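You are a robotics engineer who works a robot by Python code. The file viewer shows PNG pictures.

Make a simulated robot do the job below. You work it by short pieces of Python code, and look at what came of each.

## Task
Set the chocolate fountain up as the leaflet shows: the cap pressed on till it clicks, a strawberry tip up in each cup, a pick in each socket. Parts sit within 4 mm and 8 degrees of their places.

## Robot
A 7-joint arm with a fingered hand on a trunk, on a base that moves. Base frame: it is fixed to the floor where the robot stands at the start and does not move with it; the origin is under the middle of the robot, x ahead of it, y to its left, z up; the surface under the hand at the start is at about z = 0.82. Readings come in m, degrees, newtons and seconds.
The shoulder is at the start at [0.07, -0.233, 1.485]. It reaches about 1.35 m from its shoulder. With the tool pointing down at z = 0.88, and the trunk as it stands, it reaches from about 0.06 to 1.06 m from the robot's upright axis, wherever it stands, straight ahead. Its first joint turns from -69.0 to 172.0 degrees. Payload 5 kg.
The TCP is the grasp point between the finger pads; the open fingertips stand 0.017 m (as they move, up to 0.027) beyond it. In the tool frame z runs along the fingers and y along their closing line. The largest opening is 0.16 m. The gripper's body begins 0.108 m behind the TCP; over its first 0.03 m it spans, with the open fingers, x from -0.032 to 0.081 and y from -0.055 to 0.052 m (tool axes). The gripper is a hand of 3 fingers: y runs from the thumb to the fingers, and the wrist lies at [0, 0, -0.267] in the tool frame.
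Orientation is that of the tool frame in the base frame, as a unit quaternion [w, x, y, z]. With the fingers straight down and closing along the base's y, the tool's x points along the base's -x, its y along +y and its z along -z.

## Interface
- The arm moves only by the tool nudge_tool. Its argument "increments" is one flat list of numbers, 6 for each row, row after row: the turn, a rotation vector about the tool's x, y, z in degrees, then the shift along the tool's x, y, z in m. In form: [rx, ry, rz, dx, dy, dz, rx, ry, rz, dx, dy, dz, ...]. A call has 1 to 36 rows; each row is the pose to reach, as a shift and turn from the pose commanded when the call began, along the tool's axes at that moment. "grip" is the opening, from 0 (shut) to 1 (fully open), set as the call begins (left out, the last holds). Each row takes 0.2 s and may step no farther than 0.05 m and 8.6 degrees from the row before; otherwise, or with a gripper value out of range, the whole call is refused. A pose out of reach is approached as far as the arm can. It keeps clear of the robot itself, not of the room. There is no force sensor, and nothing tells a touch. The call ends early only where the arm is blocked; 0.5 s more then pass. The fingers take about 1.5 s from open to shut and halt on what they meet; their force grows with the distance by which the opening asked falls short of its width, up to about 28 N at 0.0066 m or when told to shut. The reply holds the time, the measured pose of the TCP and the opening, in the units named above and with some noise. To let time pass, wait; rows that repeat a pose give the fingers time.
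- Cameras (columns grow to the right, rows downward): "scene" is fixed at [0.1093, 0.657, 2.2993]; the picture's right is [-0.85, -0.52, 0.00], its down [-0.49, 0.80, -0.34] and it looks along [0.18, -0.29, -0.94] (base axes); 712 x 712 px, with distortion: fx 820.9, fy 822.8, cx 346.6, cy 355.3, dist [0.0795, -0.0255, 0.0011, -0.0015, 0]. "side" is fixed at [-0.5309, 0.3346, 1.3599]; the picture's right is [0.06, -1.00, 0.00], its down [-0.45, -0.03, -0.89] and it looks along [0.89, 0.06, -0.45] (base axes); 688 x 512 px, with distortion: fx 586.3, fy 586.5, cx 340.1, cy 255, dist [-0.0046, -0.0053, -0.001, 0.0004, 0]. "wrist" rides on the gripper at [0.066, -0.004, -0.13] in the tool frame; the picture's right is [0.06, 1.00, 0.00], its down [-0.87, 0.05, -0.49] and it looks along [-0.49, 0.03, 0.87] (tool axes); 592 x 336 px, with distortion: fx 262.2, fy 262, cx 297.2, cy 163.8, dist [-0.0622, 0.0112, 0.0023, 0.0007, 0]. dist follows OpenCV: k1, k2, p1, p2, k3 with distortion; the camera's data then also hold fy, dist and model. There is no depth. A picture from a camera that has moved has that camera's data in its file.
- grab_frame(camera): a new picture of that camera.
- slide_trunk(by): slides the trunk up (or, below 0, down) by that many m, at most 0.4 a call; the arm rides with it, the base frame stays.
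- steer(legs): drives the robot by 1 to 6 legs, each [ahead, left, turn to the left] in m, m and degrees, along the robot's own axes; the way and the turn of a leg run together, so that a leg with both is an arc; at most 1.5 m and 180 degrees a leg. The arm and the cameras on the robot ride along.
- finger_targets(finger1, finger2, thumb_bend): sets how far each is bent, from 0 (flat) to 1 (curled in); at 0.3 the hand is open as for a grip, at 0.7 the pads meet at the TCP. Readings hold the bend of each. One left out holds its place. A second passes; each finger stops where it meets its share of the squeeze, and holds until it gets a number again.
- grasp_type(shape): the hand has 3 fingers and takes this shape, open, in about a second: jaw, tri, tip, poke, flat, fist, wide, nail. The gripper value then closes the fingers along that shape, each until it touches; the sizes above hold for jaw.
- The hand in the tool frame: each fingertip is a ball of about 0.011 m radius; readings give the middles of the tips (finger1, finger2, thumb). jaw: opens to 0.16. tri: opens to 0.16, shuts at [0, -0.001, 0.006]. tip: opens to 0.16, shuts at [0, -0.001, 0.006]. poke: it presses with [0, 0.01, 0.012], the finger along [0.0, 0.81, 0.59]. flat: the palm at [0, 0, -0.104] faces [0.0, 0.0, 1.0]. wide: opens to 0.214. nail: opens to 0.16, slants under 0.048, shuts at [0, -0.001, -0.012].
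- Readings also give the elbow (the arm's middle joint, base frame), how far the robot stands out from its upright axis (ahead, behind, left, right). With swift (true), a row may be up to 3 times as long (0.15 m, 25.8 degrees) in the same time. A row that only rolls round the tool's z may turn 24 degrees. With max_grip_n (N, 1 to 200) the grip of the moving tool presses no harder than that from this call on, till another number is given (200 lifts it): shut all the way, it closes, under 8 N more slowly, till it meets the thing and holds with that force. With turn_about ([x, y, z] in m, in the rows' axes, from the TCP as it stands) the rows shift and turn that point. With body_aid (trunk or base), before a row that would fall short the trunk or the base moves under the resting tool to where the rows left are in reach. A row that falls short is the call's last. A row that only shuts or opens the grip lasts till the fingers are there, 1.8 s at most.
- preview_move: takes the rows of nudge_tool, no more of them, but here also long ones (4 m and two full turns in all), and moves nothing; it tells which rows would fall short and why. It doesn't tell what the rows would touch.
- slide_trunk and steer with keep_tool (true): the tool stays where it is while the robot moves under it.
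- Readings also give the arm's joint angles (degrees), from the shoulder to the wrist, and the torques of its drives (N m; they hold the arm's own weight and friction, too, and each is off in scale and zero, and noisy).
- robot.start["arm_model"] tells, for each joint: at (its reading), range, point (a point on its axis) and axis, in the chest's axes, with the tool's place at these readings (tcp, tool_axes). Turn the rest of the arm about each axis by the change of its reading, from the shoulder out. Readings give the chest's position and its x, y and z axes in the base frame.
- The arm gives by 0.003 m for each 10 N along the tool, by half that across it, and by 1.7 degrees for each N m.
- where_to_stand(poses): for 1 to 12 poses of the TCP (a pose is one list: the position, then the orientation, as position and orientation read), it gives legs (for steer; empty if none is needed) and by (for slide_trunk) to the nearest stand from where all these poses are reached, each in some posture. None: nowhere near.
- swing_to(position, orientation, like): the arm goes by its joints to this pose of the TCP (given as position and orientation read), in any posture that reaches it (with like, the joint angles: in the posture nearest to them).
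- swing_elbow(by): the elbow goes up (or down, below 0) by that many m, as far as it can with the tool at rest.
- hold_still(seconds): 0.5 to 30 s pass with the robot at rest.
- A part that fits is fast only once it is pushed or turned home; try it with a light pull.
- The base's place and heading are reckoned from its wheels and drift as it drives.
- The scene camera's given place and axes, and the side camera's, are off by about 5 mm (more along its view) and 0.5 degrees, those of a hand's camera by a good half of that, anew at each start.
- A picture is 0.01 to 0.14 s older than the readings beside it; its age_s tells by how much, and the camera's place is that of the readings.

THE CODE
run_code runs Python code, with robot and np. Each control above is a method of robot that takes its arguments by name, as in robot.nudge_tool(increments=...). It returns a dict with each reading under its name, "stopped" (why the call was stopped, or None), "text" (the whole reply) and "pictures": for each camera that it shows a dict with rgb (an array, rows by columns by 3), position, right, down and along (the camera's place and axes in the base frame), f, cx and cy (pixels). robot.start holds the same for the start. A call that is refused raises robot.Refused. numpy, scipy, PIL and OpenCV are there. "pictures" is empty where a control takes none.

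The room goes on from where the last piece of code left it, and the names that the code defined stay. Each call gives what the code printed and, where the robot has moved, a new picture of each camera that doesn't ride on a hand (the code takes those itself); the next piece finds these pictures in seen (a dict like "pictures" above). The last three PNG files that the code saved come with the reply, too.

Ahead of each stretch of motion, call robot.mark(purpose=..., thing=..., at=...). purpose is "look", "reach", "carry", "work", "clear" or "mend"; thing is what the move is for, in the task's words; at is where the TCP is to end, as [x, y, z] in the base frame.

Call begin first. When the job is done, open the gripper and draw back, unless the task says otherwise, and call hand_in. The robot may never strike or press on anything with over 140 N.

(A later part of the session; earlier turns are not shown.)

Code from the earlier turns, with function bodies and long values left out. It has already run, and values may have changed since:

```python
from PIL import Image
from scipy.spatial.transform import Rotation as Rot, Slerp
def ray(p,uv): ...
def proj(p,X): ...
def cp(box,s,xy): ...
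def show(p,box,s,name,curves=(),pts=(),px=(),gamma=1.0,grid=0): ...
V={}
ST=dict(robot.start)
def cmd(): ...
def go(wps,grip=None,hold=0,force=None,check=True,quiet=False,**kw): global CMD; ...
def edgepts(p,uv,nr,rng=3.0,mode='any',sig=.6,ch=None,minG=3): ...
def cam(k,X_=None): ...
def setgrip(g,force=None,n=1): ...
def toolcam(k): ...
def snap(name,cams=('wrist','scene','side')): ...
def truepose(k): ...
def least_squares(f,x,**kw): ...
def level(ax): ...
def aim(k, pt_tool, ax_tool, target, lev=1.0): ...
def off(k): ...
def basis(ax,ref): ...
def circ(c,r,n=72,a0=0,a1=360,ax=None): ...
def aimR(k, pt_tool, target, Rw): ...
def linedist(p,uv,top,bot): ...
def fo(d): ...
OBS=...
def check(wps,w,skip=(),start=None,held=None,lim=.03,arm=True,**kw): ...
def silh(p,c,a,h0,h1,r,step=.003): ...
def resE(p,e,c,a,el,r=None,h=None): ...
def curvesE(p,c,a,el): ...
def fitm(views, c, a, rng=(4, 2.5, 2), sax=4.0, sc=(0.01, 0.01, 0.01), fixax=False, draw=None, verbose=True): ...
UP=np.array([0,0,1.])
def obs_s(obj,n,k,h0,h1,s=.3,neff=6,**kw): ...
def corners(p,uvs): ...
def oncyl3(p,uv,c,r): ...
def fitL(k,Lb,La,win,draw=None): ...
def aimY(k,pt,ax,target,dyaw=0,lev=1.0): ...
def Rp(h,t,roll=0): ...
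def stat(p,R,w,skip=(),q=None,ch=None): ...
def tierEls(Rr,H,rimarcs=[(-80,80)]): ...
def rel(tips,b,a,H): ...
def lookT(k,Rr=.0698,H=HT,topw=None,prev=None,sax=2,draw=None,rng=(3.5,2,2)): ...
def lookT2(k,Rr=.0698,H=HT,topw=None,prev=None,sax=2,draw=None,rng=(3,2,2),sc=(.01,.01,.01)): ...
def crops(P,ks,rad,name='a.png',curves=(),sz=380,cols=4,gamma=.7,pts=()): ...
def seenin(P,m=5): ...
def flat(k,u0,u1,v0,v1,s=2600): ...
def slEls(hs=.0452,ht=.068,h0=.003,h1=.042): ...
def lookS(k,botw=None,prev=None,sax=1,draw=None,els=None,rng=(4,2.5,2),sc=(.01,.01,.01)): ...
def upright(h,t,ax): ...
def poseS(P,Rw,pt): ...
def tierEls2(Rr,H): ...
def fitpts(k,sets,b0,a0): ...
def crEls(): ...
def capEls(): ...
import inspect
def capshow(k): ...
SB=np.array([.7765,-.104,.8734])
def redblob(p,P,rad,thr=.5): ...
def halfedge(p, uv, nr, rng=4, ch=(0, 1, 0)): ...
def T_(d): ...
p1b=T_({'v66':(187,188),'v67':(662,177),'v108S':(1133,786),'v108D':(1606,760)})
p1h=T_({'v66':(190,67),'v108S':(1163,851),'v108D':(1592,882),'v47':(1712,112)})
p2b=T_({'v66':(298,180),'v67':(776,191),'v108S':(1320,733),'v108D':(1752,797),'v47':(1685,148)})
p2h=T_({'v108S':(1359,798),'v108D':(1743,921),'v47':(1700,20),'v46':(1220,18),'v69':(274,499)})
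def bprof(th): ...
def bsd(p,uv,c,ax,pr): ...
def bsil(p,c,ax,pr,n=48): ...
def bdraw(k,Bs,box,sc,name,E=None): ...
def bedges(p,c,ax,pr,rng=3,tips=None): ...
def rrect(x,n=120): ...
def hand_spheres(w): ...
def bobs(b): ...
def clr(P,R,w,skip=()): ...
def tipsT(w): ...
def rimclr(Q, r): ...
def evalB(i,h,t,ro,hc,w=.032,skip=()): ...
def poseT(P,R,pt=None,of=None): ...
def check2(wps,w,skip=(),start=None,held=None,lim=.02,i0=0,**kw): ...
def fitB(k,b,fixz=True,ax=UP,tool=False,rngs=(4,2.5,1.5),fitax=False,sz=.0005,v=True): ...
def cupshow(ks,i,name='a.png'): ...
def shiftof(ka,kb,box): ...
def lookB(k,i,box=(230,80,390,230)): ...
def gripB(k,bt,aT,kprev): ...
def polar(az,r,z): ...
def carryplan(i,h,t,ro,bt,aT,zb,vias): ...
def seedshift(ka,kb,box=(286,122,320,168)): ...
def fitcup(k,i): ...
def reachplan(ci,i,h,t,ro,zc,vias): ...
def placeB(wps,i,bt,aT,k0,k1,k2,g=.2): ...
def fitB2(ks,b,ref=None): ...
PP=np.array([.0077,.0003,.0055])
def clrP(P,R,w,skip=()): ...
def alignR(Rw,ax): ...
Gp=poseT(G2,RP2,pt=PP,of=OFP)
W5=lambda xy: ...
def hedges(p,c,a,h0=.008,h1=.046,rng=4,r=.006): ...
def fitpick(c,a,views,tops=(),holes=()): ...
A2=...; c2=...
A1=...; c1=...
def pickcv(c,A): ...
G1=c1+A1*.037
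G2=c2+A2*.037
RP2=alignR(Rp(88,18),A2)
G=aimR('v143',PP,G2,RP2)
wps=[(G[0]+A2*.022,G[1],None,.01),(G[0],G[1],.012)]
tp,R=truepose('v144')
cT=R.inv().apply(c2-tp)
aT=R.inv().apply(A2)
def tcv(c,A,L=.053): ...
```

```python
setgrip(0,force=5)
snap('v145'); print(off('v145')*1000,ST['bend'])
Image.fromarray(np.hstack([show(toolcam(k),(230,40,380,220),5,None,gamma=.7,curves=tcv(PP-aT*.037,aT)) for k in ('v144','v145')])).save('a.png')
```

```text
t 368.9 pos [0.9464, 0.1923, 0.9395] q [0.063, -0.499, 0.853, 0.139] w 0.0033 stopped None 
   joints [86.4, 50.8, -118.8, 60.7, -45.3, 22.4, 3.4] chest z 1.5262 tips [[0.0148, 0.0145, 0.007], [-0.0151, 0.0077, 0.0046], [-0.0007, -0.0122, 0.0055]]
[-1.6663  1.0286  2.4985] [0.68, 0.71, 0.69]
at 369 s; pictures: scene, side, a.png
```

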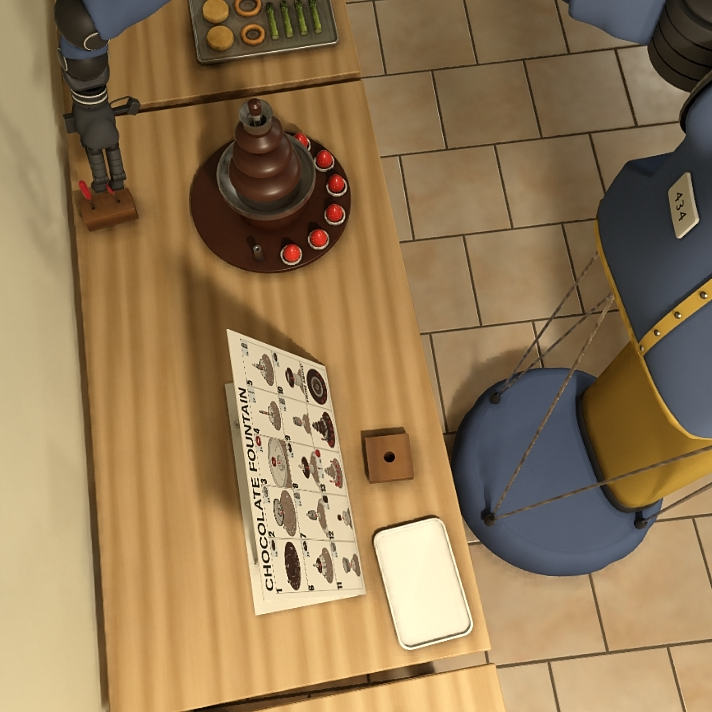

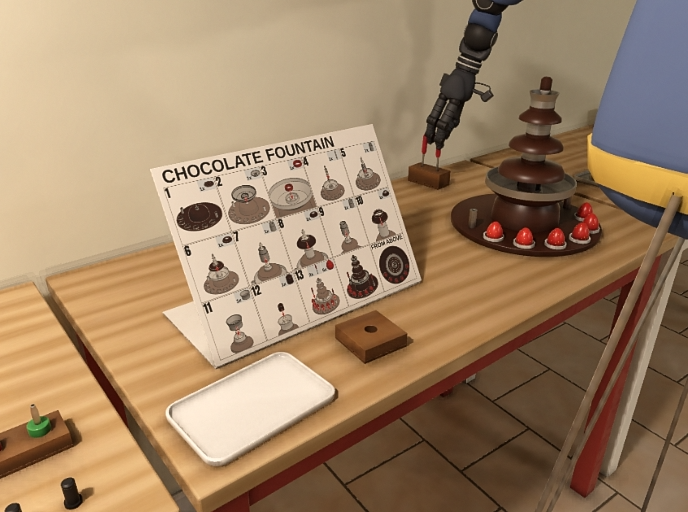

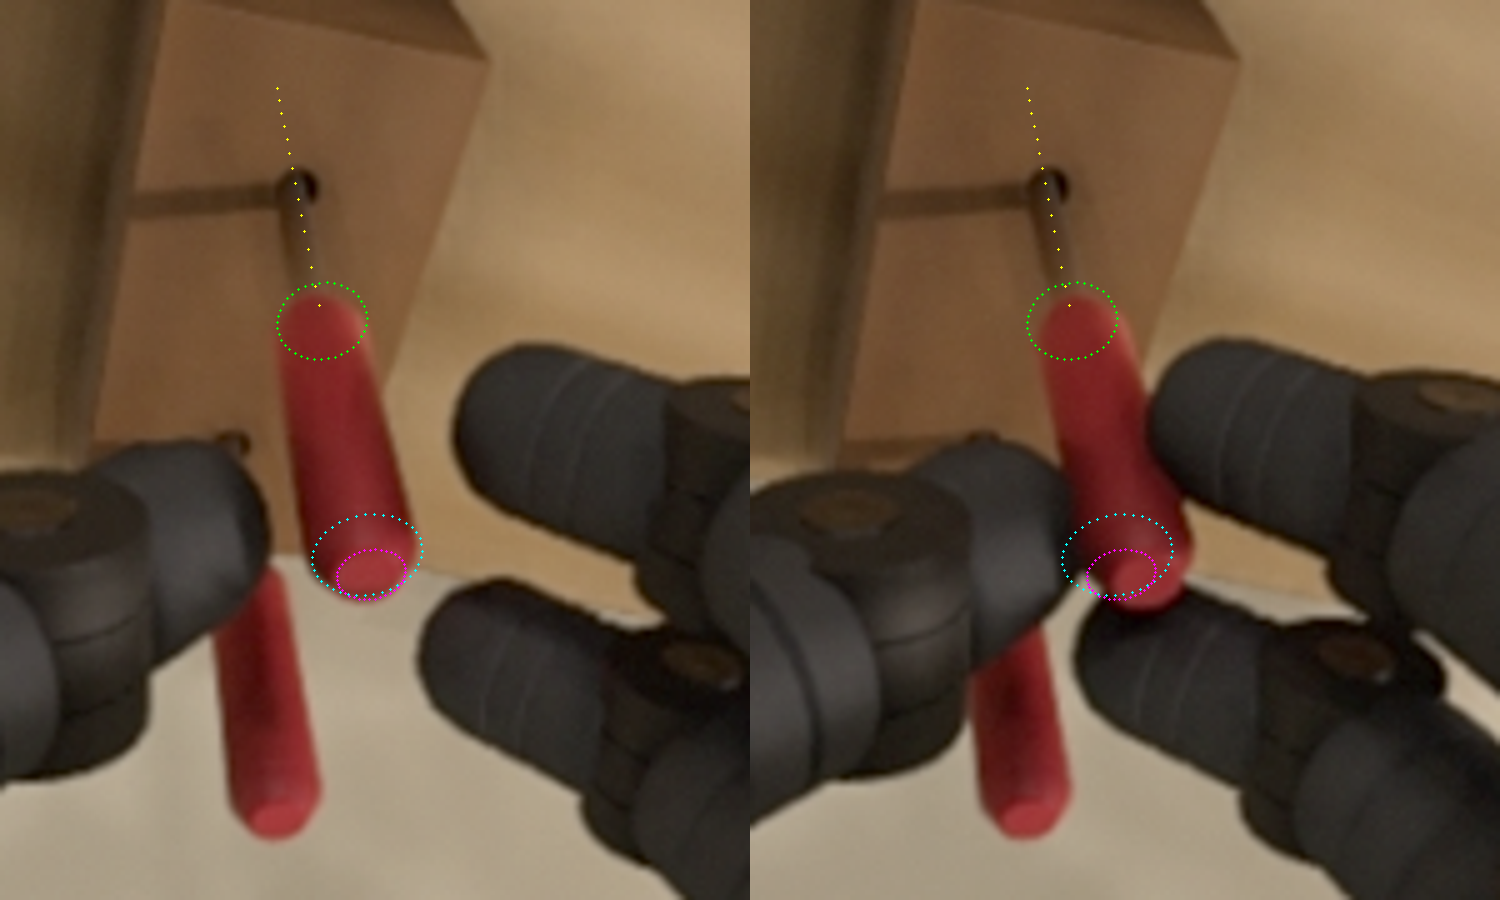

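```python
p0,R0=cmd(); up=np.array([.02,.005,1]); 
robot.mark(purpose='carry',thing='pick',at=list(map(float,SB+[0,0,.066])))
go([(p0+up*.055,R0,.014)])
snap('v146'); print(off('v146')*1000,ST['bend'])
Image.fromarray(np.hstack([show(toolcam(k),(230,20,380,220),5,None,gamma=.7,curves=tcv(PP-aT*.037,aT)) for k in ('v145','v146')])).save('a.png')
tp,R=truepose('v146'); cW=tp+R.apply(PP-aT*.037); aW=R.apply(aT)
pxq=crops(cW-aW*.02,['v146S','v146D'],.08,'b.png',cols=2,sz=800,curves=tcv(cW,aW));
```

```text
t 370.3 pos [0.9483, 0.1932, 0.9943] q [0.063, -0.499, 0.853, 0.139] w 0.0029 stopped None 
   joints [90.6, 52.7, -118.1, 63.9, -49.6, 21.7, 3.1] chest z 1.5262 tips [[0.0148, 0.0145, 0.007], [-0.0151, 0.0077, 0.0046], [-0.0007, -0.0122, 0.0055]]
   rows 5 err mm [-1.5  1.4  1.8] deg [-0.06 -0.09  0.04]
[-1.1095  1.3878  2.002 ] [0.68, 0.71, 0.69]
at 370 s; pictures: scene, side, a.png, b.png
```

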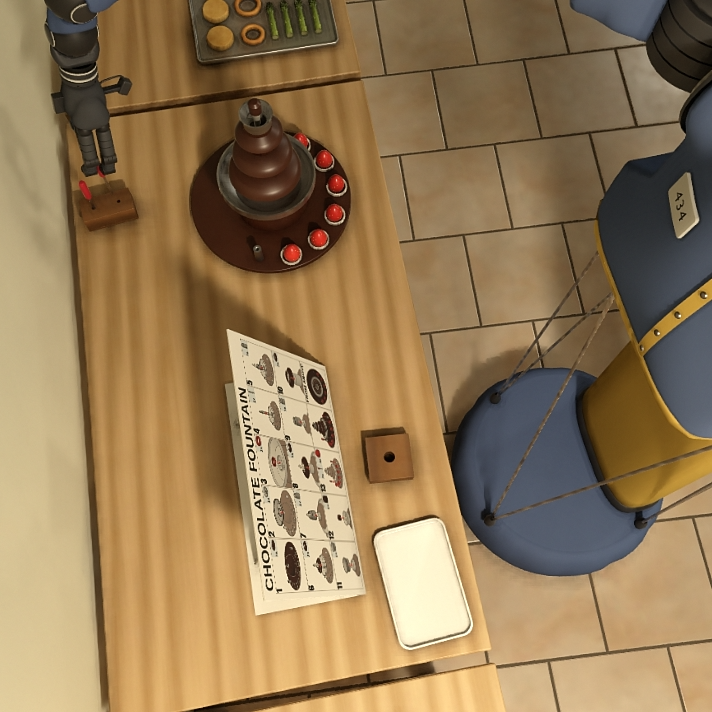

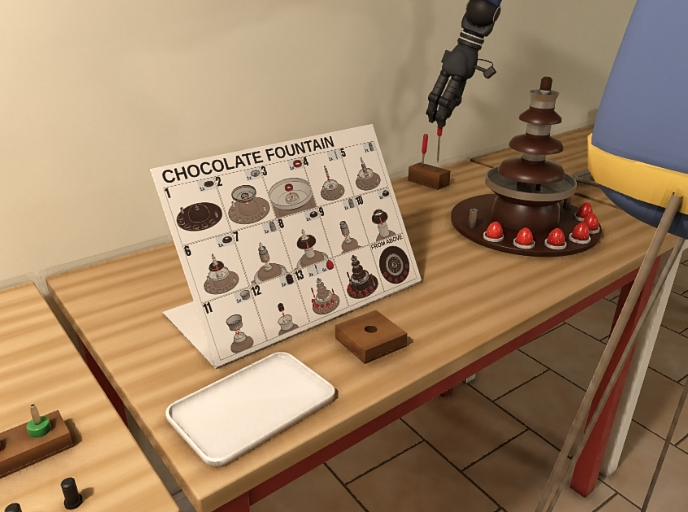

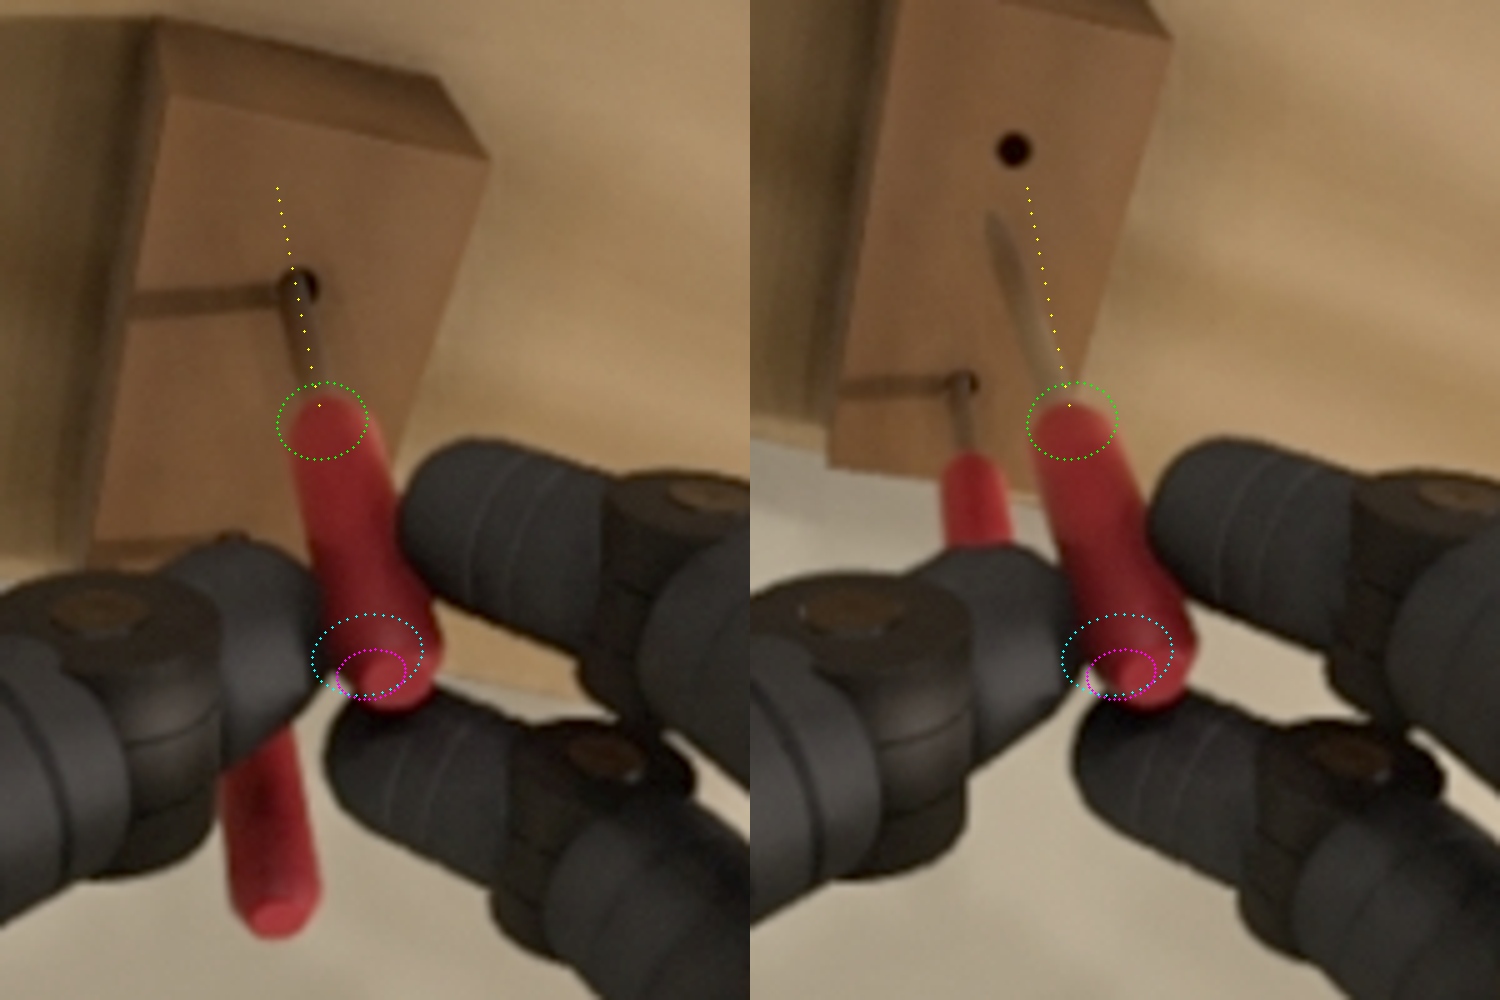

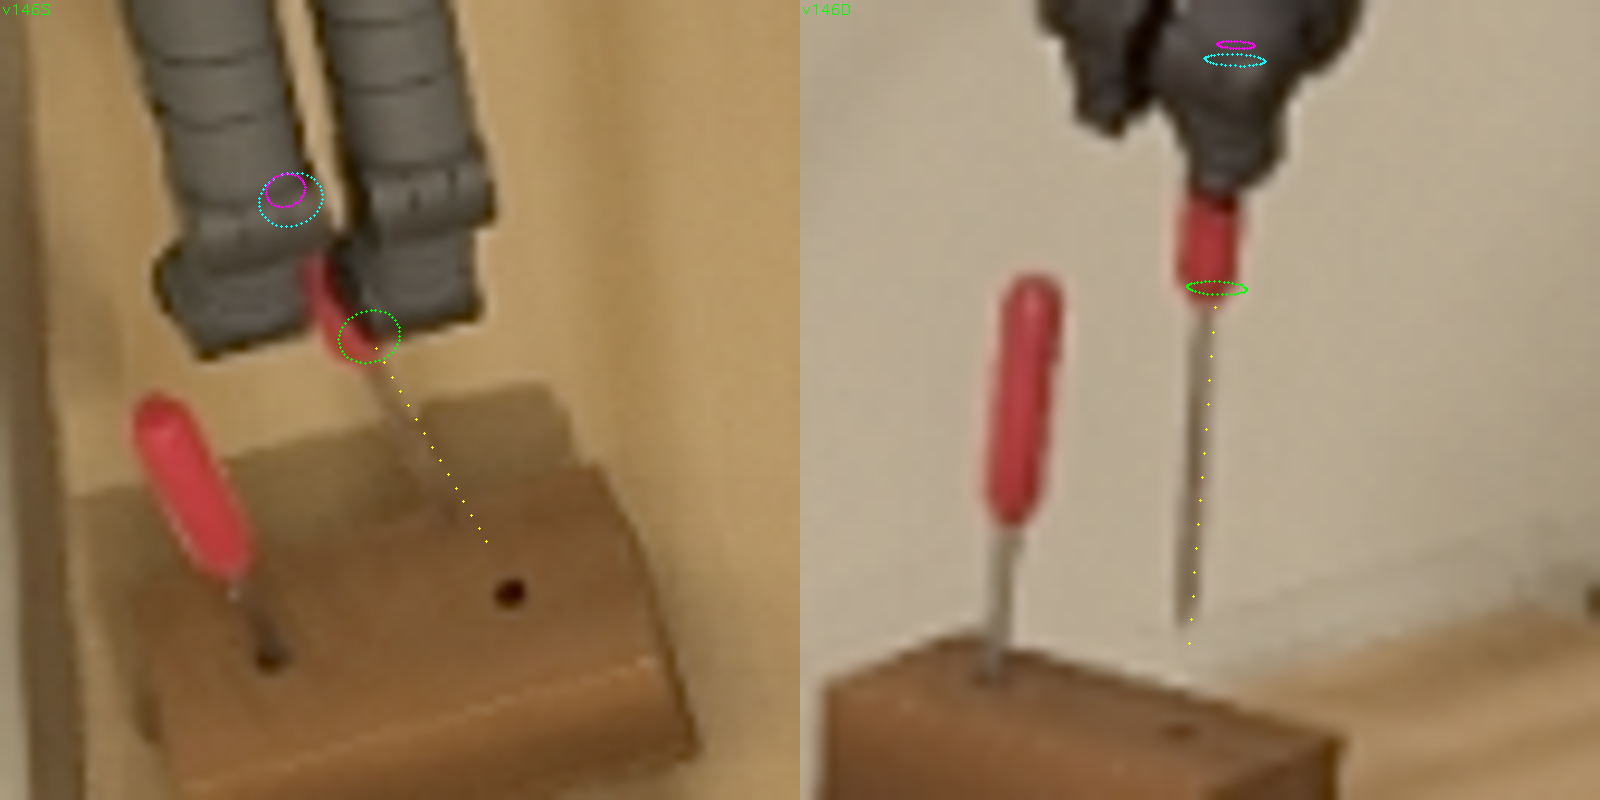

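```python
a1=show(toolcam('v146'),(260,45,310,110),14,None,gamma=1,grid=5); a2=show(toolcam('v146'),(280,120,330,185),14,None,gamma=.6,grid=5)
Image.fromarray(np.hstack([a1,a2])).save('a.png')
def fitheld(k,top,tip,c,a,htop=.015,LS=.069):
    p=toolcam(k); tips=np.array(V[k]['st']['fingertips']); x=np.r_[c,a[:2]/-a[2]]
    CA=lambda x:(x[:3],np.r_[x[3:5],-1]/np.linalg.norm(np.r_[x[3:5],-1]))
    for g in (5,3,2):
        c,a=CA(x); e=hedges(p,c,a,.007,.024,rng=g); 
        def f(x):
            c,a=CA(x); return np.r_[.5*(linedist(p,e,c+a*.1,c)-.0061)*p['f']/np.linalg.norm(c+a*.015-p['position']),2*(proj(p,c+a*.053)-top),2*(proj(p,c-a*LS)-tip),((c+a*.053-PP)@a-htop)/.0002]
        s=least_squares(f,x,loss='soft_l1',f_scale=1,x_scale=[.001]*3+[.02]*2); x=s.x
    c,a=CA(x); t=c-a*LS; q=c+a*((PP-c)@a)
    print('c',c,'a',a,'tip',t,'at pinch',q,'res',s.fun[-5:].round(2),'dist to tips',[round(float(np.linalg.norm(np.cross(u-c,a)))*1000,1) for u in tips]); return c,a,t
cT,aT2,tT=fitheld('v146',cp((230,20),5,(1150-750,682)),cp((230,20),5,(990-750,208)),PP-aT*.037,aT)
tp,R=truepose('v146'); cW=tp+R.apply(cT); aW=R.apply(aT2); print(cW,aW,tp+R.apply(tT))
crops(cW-aW*.02,['v146','v146S','v146D'],.07,'b.png',cols=3,sz=640,curves=tcv(cW,aW));
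```

```text
c [ 0.0154 -0.0056  0.0424] a [-0.2611  0.2169 -0.9406] tip [ 0.0334 -0.0206  0.1073] at pinch [0.0055 0.0026 0.0067] res [ 0.35 -0.11  0.26 -0.09  0.  ] dist to tips [15.1, 19.5, 16.1]
[0.9447 0.1905 0.9493] [-0.0299  0.0358  0.9989] [0.9467 0.1881 0.8804]
at 370 s; pictures: a.png, b.png
```

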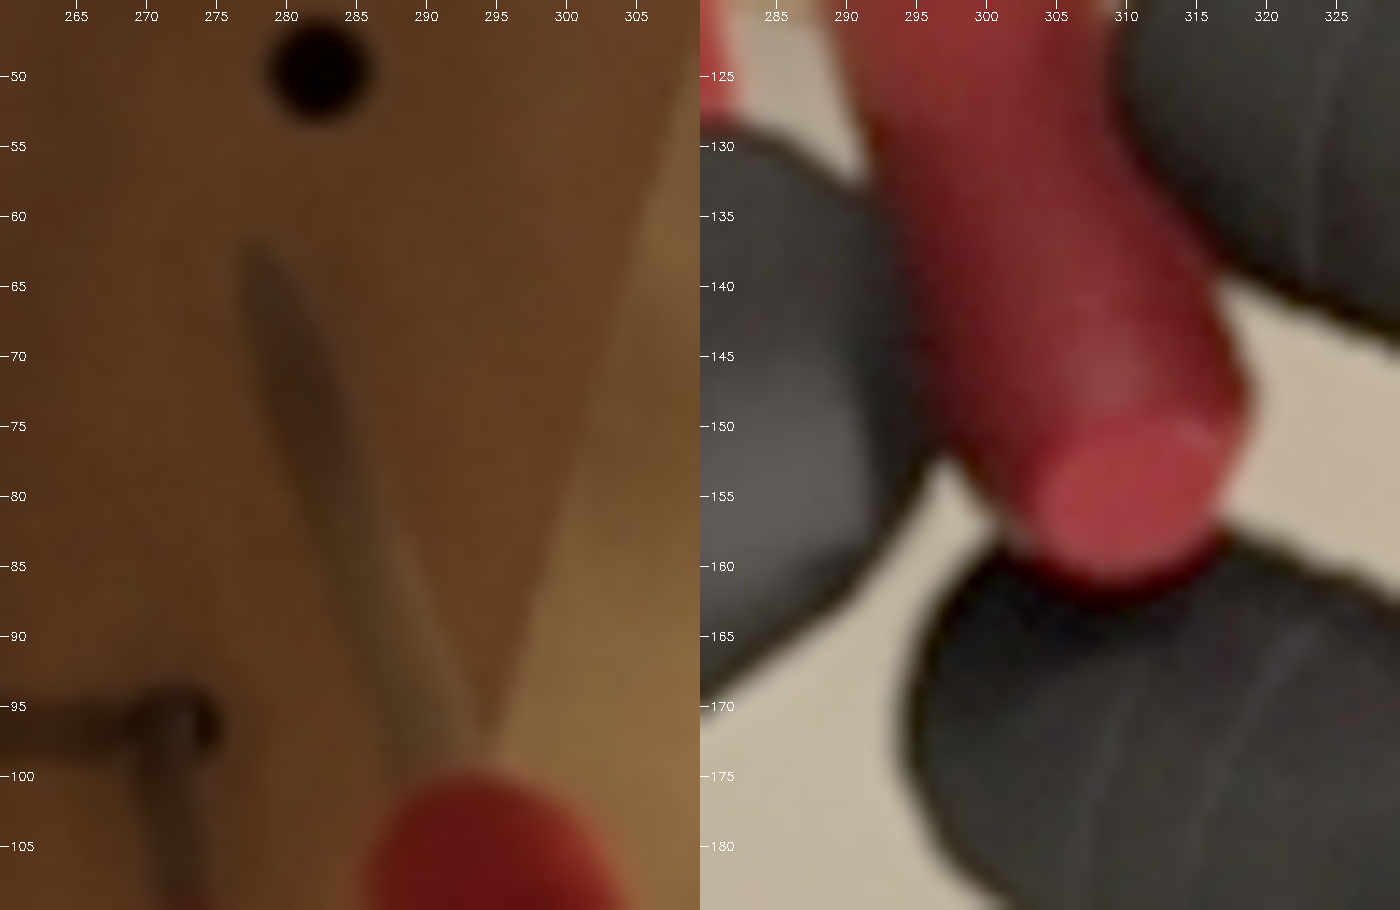

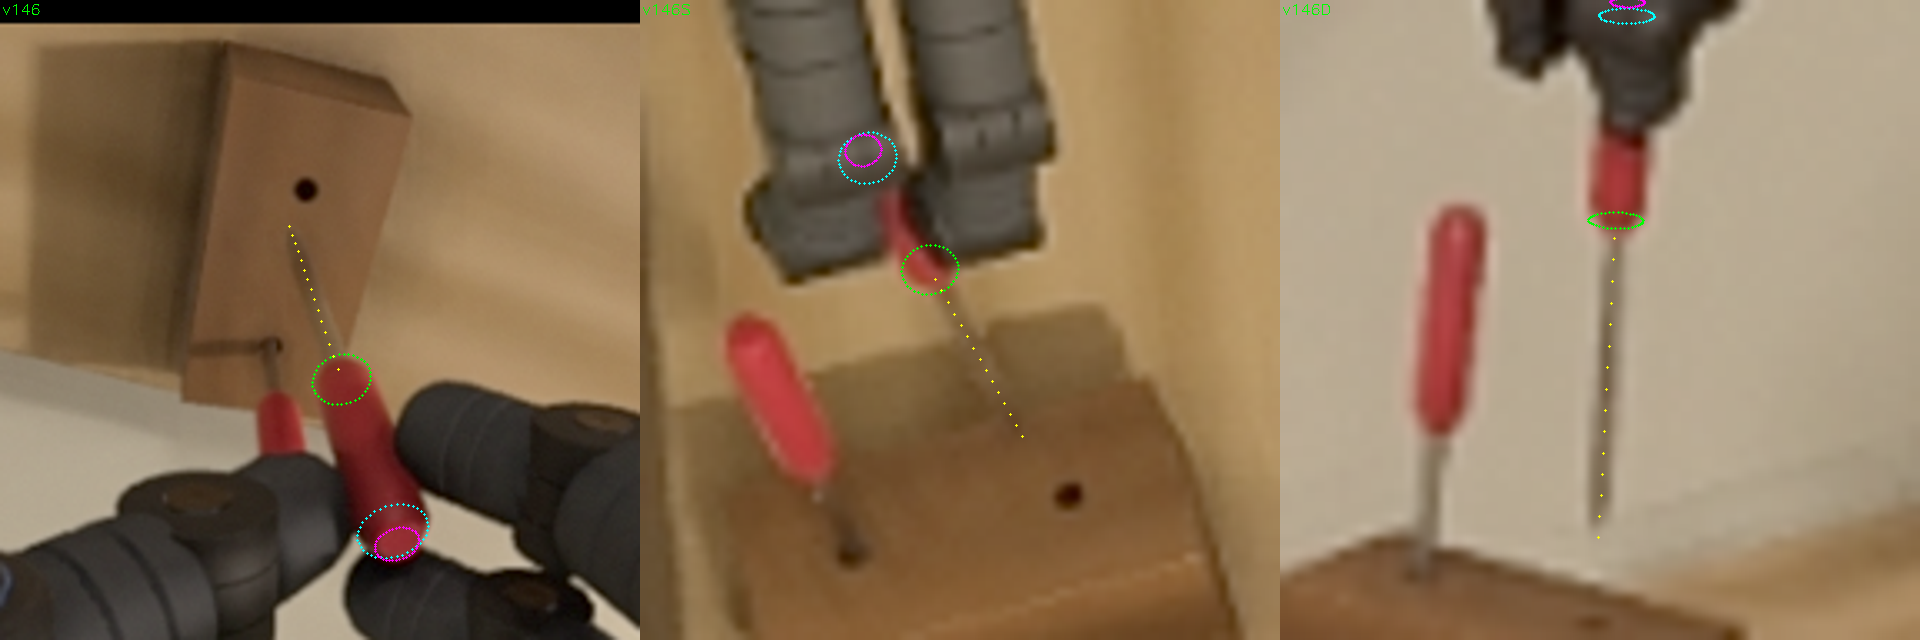

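```python
del OBS['pick2']
def uprightP(h,a): R_=Rp(h,18); return level(R_.apply(a))*R_
RB_=uprightP(115,aT2); p0,R0=cmd(); OFP=np.array([-.0007,.0007,.0022])
E0=poseT(SB+[0,0,.011],RB_,pt=tT,of=OFP); sl=Slerp([0,1],Rot.concatenate([R0,RB_]))
wps=[(p0+[-.004,-.03,.018],sl(.08),None,.03),(np.array([.90,-.07,1.02]),sl(.75),None,.12),(E0[0]+[.008,-.008,.014],RB_,None,.02),(E0[0],RB_,.02)]
heldP=[(tT+aT2*s,.002) for s in np.arange(0,.07,.01)]+[(cT+aT2*s,.006) for s in (.005,.015,.025)]
check2(wps,.004,skip=('cups','tray'),held=heldP,lim=.04); _=check(wps,.004,skip=('cups','tray'),lim=.04)
Ef=poseT(np.r_[SB[:2],.838],RB_,pt=tT,of=OFP); check2([Ef],.02,skip=('cups','tray'),start=E0,lim=.04)
robot.mark(purpose='carry',thing='pick',at=list(map(float,Ef[0])))
go(wps,acc=.2)
snap('v147'); print(off('v147')*1000)
tp,R=truepose('v147'); cW=tp+R.apply(cT); aW=R.apply(aT2); print(tp+R.apply(tT),aW)
show(cam('v147'),(230,10,380,190),6,'a.png',gamma=.6,curves=tcv(cW,aW)+[circ(SB,.007)])
crops(SB+[0,0,.03],['v147S','v147D'],.07,'b.png',cols=2,sz=640,curves=tcv(cW,aW)+[circ(SB,.007)]);
```

```text
13 rows; near: [('bowl', 40, 'held', 13.0), ('sockB', 6, 'held', 13.0), ('pblock', 18, 'held', 0.0), ('pick1', 30, 'held', 0.0)]
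13 rows; near: [] joint margin 20 j5 row 10 [  87.   83. -109.   91.  -62.   18.  -33.]
4 rows; near: [('bowl', 17, 'f2tip', 4.0), ('stack', 32, 'f2', 4.0)]
t 373.6 pos [0.7815, -0.1002, 0.9967] q [0.019, -0.681, 0.712, 0.168] w 0.0031 stopped None 
   joints [97.3, 82.9, -121.0, 91.8, -60.3, 18.5, -32.3] chest z 1.5273 tips [[0.0159, 0.0144, 0.006], [-0.0151, 0.0077, 0.0046], [-0.0002, -0.0133, 0.0047]]
   rows 14 err mm [-0.1  1.1  0.4] deg [-0.31 -0.19  0.14]
[0.1913 1.3329 0.9088]
[ 0.7776 -0.104   0.8831] [-0.0017  0.0052  1.    ]
at 374 s; pictures: scene, side, a.png, b.png
```

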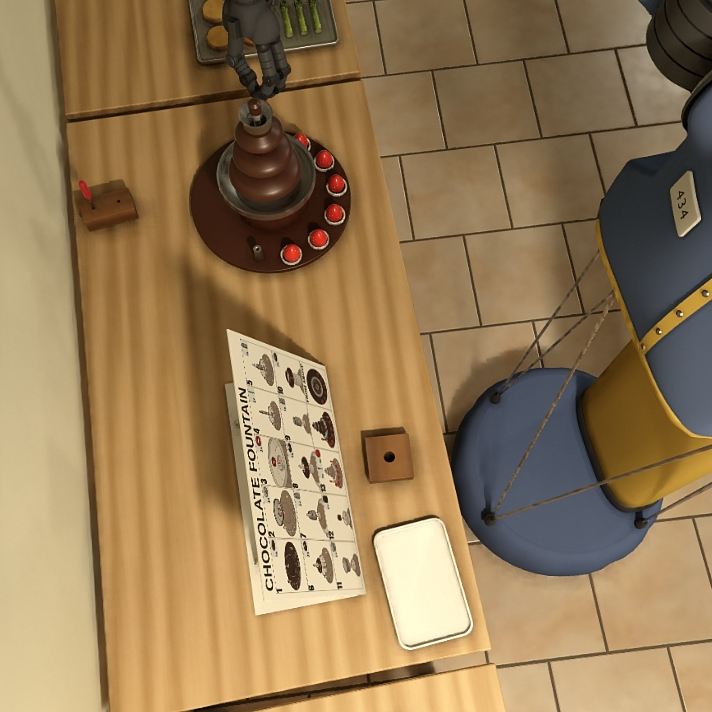

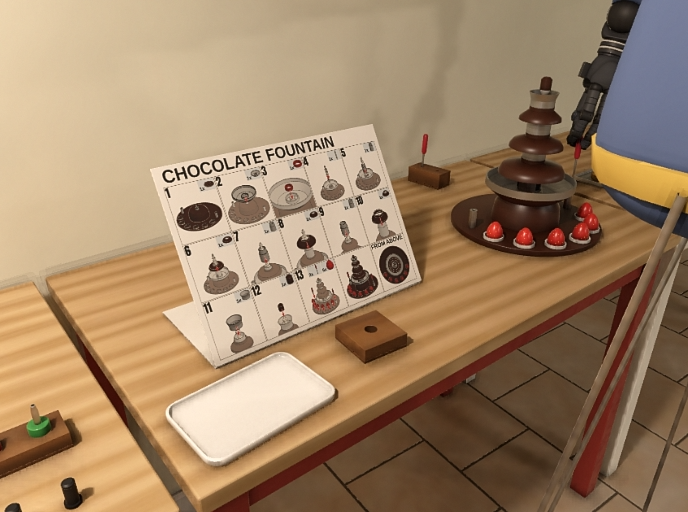

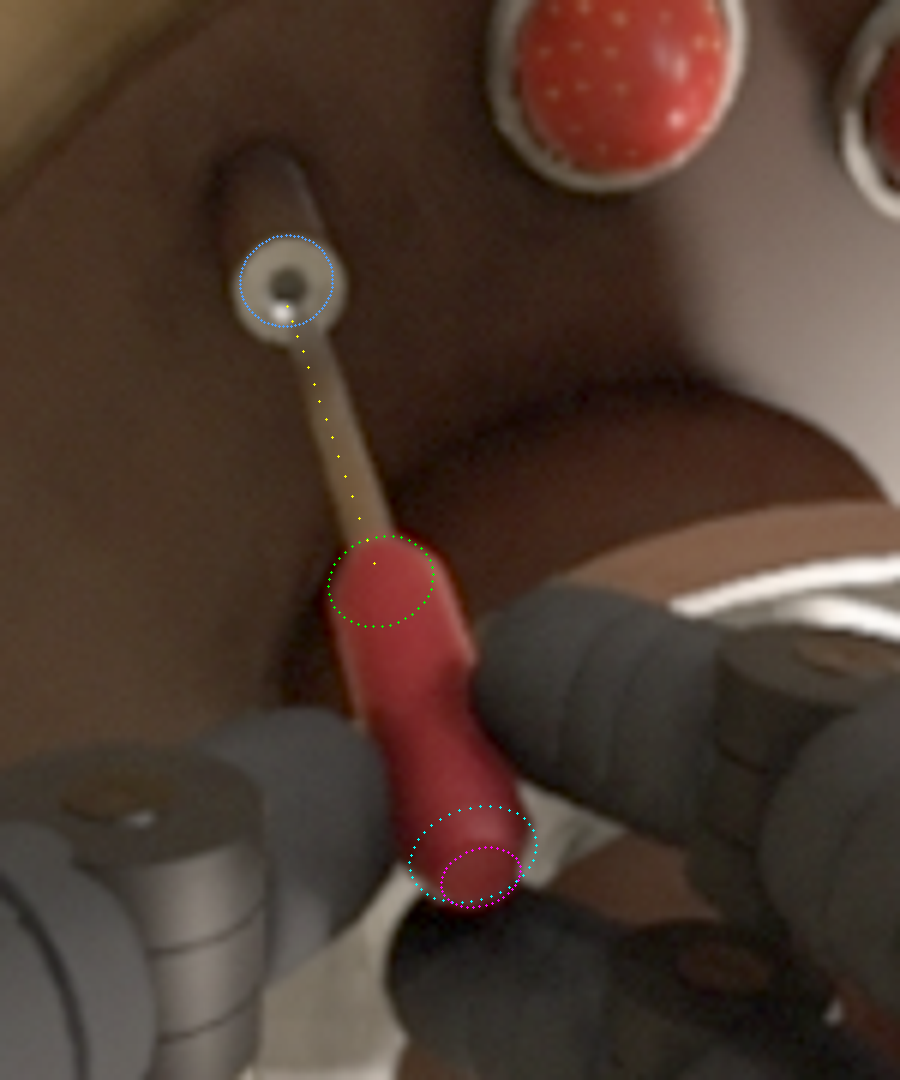

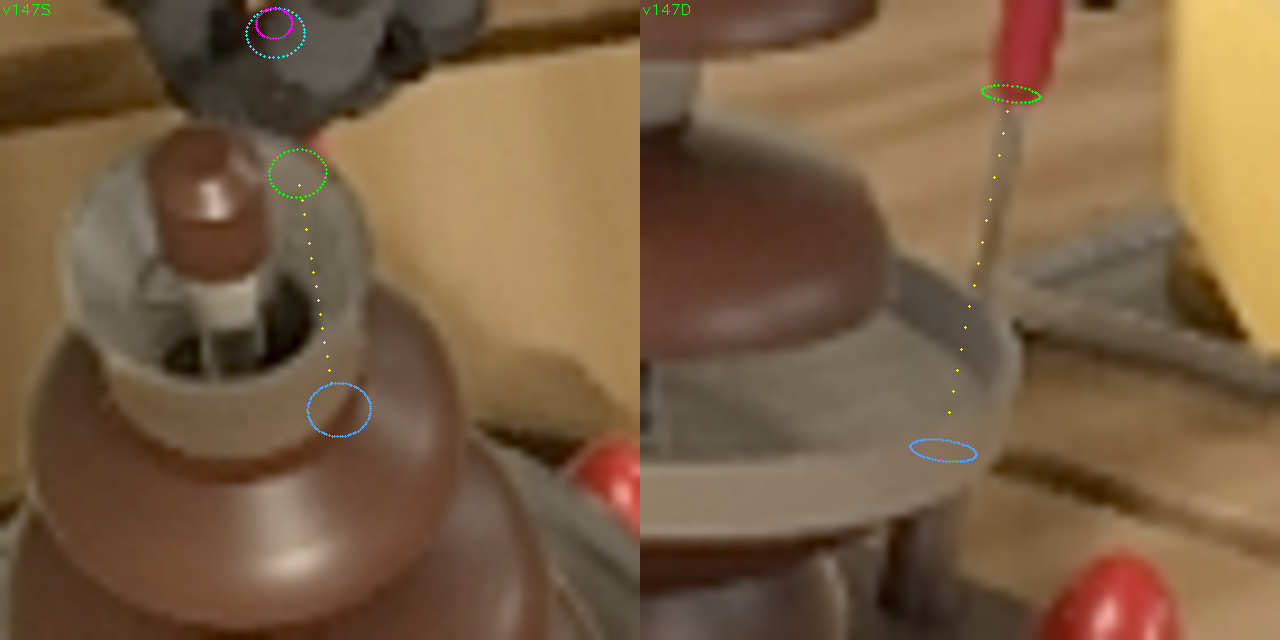

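```python
a1=show(cam('v147'),(258,38,303,105),14,None,gamma=.6,grid=5); a2=show(cam('v147D'),(555,135,595,220),11,None,gamma=.55,grid=5)
a2=np.vstack([a2,np.zeros((len(a1)-len(a2),a2.shape[1],3),np.uint8)]) if len(a1)>len(a2) else a2[:len(a1)]
a3=show(cam('v147'),(285,120,330,187),14,None,gamma=.6,grid=5)
Image.fromarray(np.hstack([a1,a2,a3])).save('a.png')
sE=[('c',0,.0083,dict(arcs=[(0,359)],minG=3,step=10,mode='in'))]
for k in ['v147']:
    cS,_=fitm([(cam(k),sE,None,1)],SB,UP,fixax=True,sc=(.01,.01,.0001),rng=(3,2,1.5))
crops(SB,['v7','v9','v24','v26','v48','v50','v79','v80'],.02,'b.png',cols=4,sz=400,curves=[circ(SB,.0083)]);
```

```text
bottom [ 0.776  -0.1024  0.8734] axis [-0.  0.  1.] n [[36]] mad 0.19 sd [0.13 0.14 0.1  0.01 0.01]
at 374 s; pictures: a.png, b.png
```

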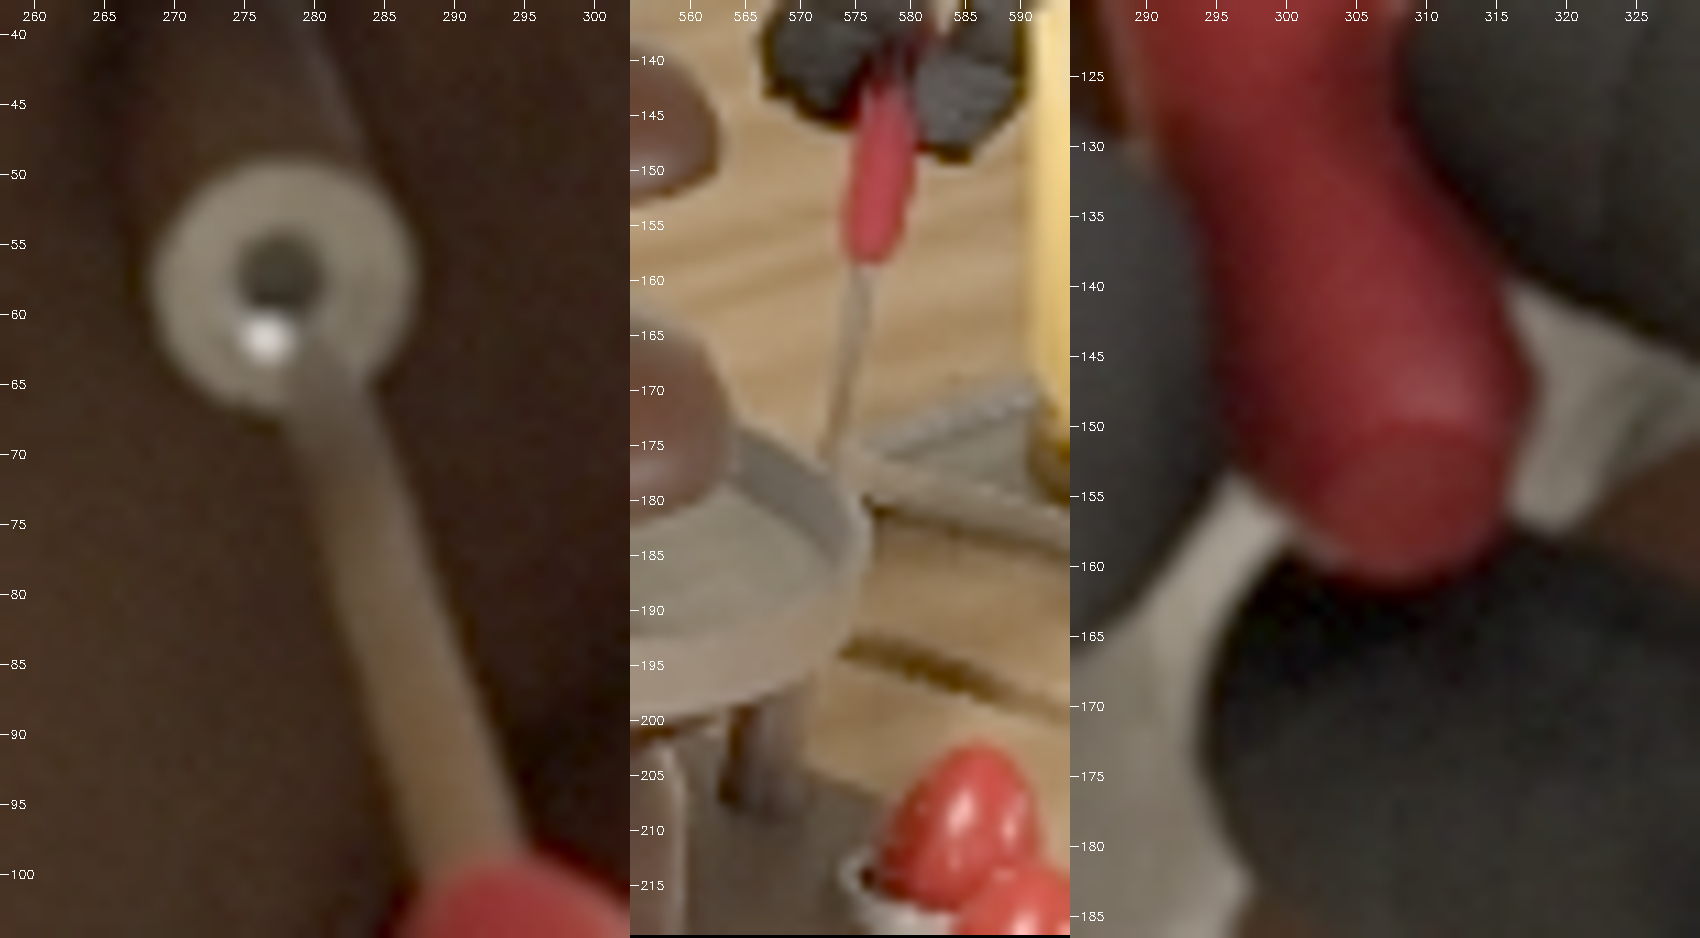

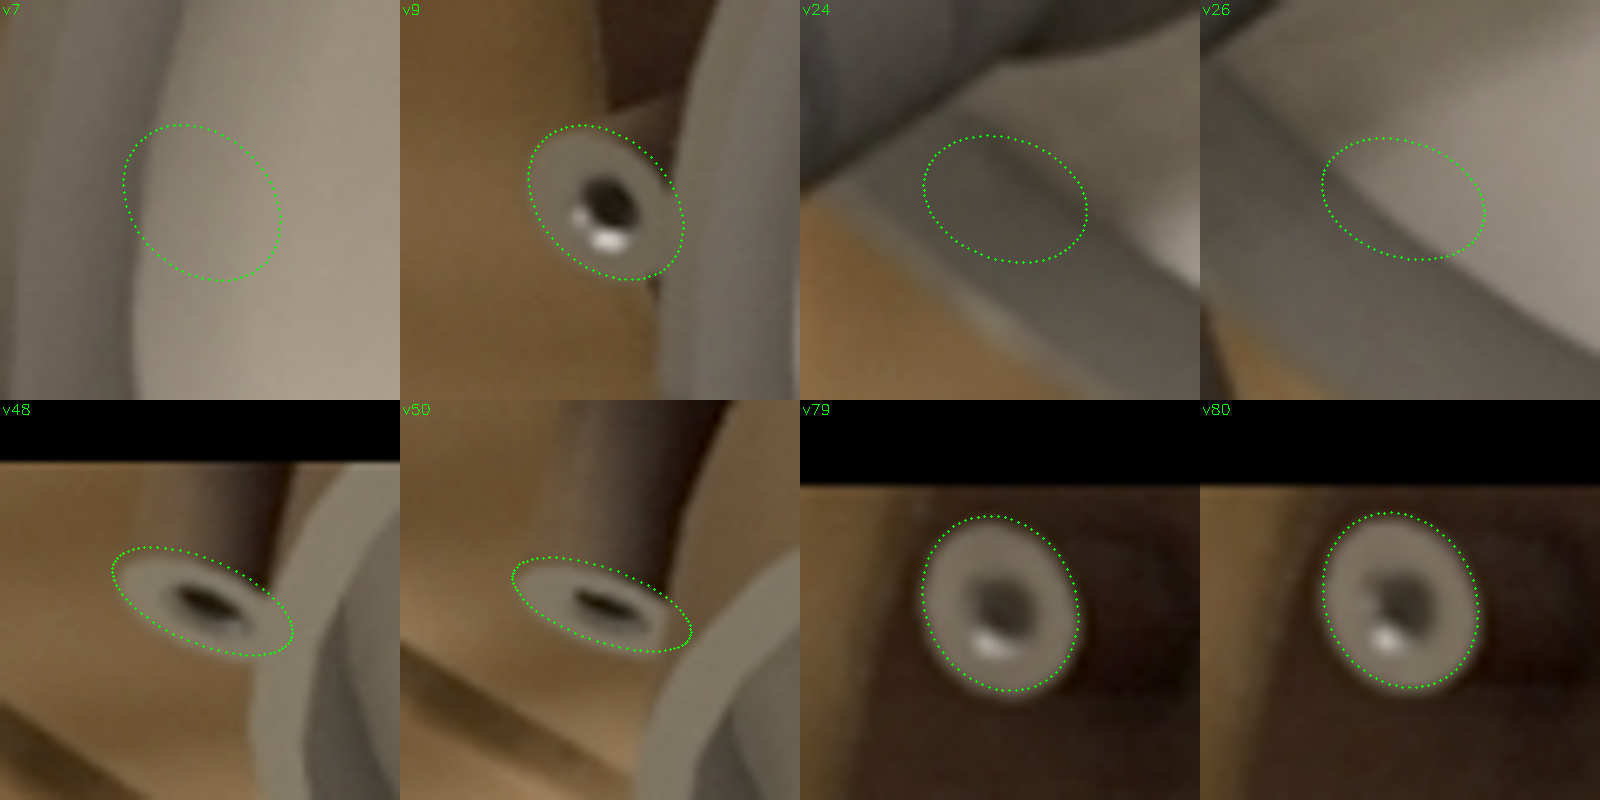

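```python
cT,aT2,tT=fitheld('v147',np.array([308.8,155.4]),np.array([279.2,61.2]),cT,aT2)
cS,_=fitm([(cam('v147'),sE,None,1)],np.r_[SB[:2],.8741],UP,fixax=True,sc=(.01,.01,.0001),rng=(3,2,1.5))
tp,R=truepose('v147'); cW=tp+R.apply(cT); aW=R.apply(aT2); tW=tp+R.apply(tT); print('tip',tW,aW,'tip-socket',(tW-cS)*1000)
D_=cam('v147D'); 
def latoff(p,uv,P0,a=UP):
    # sideways offset (m, along the picture's right) of pixels from the line through P0
    d=ray(p,uv); n=np.cross(a,d); n/=np.linalg.norm(n,axis=-1,keepdims=True); n*=np.sign(n@p['right'])[...,None]; return n@(p['position']-P0)
im=D_['rgb'].astype(float)
rows_=[]
for v in range(146,157):
    r=np.maximum(im[v,568:586,0]-1.35*im[v,568:586,1],0); rows_.append((568+(r*np.arange(18)).sum()/r.sum(),v))
print('handle',(latoff(D_,np.array(rows_),cW,aW)*1000).round(1))
rows_=[]
for v in range(161,175):
    u0=int(round(575.2-.15*(v-160))); r=im[v,u0-4:u0+5,0]; r=np.maximum((r[0]+r[-1])/2-r,0); rows_.append((u0-4+(r*np.arange(9)).sum()/r.sum(),v))
print('shaft',(latoff(D_,np.array(rows_),cW,aW)*1000).round(1))
for k in ('v146D','v143D','v147D'): print(cam(k)['rgb'][200:207,559:576,1].astype(int))
print(proj(D_,np.array([cS-[0,0,h] for h in (.015,.02,.025,.03)])), .0083*D_['f']/((cS-D_['position'])@D_['along']))
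```

```text
c [ 0.0156 -0.0053  0.0424] a [-0.2573  0.2014 -0.9451] tip [ 0.0333 -0.0192  0.1076] at pinch [0.0058 0.0024 0.0065] res [ 0.13 -0.04  0.09 -0.03  0.  ] dist to tips [15.7, 20.0, 16.9]
bottom [ 0.776  -0.1027  0.8741] axis [-0.  0.  1.] n [[36]] mad 0.19 sd [0.13 0.14 0.1  0.01 0.01]
tip [ 0.7762 -0.1038  0.8832] [0.0141 0.0002 0.9999] tip-socket [ 0.1248 -1.1145  9.0835]
handle [-1.4 -0.4  1.1  1.5  0.7  1.   0.9  0.5  0.4  1.1  1.6]
shaft [0.4 1.  1.7 2.7 2.6 2.6 2.4 1.6 1.3 2.1 3.4 3.6 4.  4.6]
[[37 25 26 40 50 20 10 21 40 39 41 48 58 58 58 55 55]
 [18 25 42 68 52  8 11 22 36 35 40 46 56 57 59 58 58]
 [37 39 37 38 36  4 11 21 33 32 37 43 59 61 64 63 63]
 [36 37 36 36 29  5 11 19 27 29 33 44 63 64 64 65 67]
 [43 32 33 35 19  5 10 18 22 23 29 39 55 65 68 66 67]
 [60 28 31 34 10  5  9 15 17 21 28 30 31 42 55 65 65]
 [76 28 26 32  4  5 10 16 16 21 28 30 27 31 31 33 40]]
[[36 24 26 36 43 16 10 21 40 39 41 48 56 58 56 56 55]
 [17 23 42 67 45  8 11 22 37 35 40 45 55 58 60 59 59]
 [35 39 38 40 36  5 11 23 32 32 36 44 59 62 63 64 65]
 [36 35 36 36 31  5 10 19 25 28 33 44 63 65 67 66 66]
 [44 33 34 36 18  5  8 18 22 23 30 39 55 65 69 69 67]
 [60 28 30 34 11  6  9 16 16 22 28 30 32 42 55 65 65]
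 [73 27 26 31  4  5 11 18 15 21 29 29 26 30 31 32 40]]
[[35 26 26 39 52 20  9 19 40 39 42 49 58 57 58 57 57]
 [18 26 41 67 52 10 12 21 37 35 40 46 56 57 59 61 59]
 [39 40 38 39 37  6 12 22 32 32 37 42 60 61 63 65 65]
 [37 38 38 38 31  6 11 20 28 30 34 45 63 64 67 66 67]
 [44 33 37 38 19  7 10 19 22 25 29 40 54 65 68 67 67]
 [61 30 33 36 11  7 11 18 17 21 29 30 31 42 55 65 67]
 [75 29 28 32  5  5 11 18 17 21 29 30 26 31 32 34 41]]
[[567.241  197.9612]
 [566.843  199.9611]
 [566.4463 201.9544]
 [566.0509 203.941 ]] 3.5746662946390293
at 374 s; pictures: none, as the robot has not moved
```

```python
tg=cS[:2]+[0,.0003]
Pa=aim('v147',tT,aT2,np.r_[tg,.8785],lev=0); Pb=aim('v147',tT,aT2,np.r_[tg,.865],lev=0)
robot.mark(purpose='carry',thing='pick',at=list(map(float,Ef[0])))
go([(Pa[0],Pa[1],.004,.001),(Pb[0],Pb[1],.004)])
snap('v148'); print(off('v148')*1000)
tp,R=truepose('v148'); cW=tp+R.apply(cT); aW=R.apply(aT2); print(tp+R.apply(tT),aW)
Image.fromarray(np.hstack([show(cam(k),(240,10,360,190),5.5,None,gamma=.6,px=proj(toolcam(k),np.vstack(tcv(cT,aT2)))) for k in ('v147','v148')])).save('a.png')
```

```text
t 375.1 pos [0.7807, -0.0997, 0.9791] q [0.019, -0.681, 0.712, 0.168] w 0.0031 stopped None 
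   joints [95.4, 82.1, -121.3, 91.1, -58.1, 18.6, -32.1] chest z 1.5273 tips [[0.0159, 0.0144, 0.006], [-0.0151, 0.0077, 0.0046], [-0.0002, -0.0133, 0.0047]]
   rows 5 err mm [-0.7  0.2  1. ] deg [-0.31 -0.19  0.14]
[-0.3606  0.7737  2.1596]
[ 0.7754 -0.103   0.8663] [0.0149 0.0001 0.9999]
at 375 s; pictures: scene, side, a.png
```

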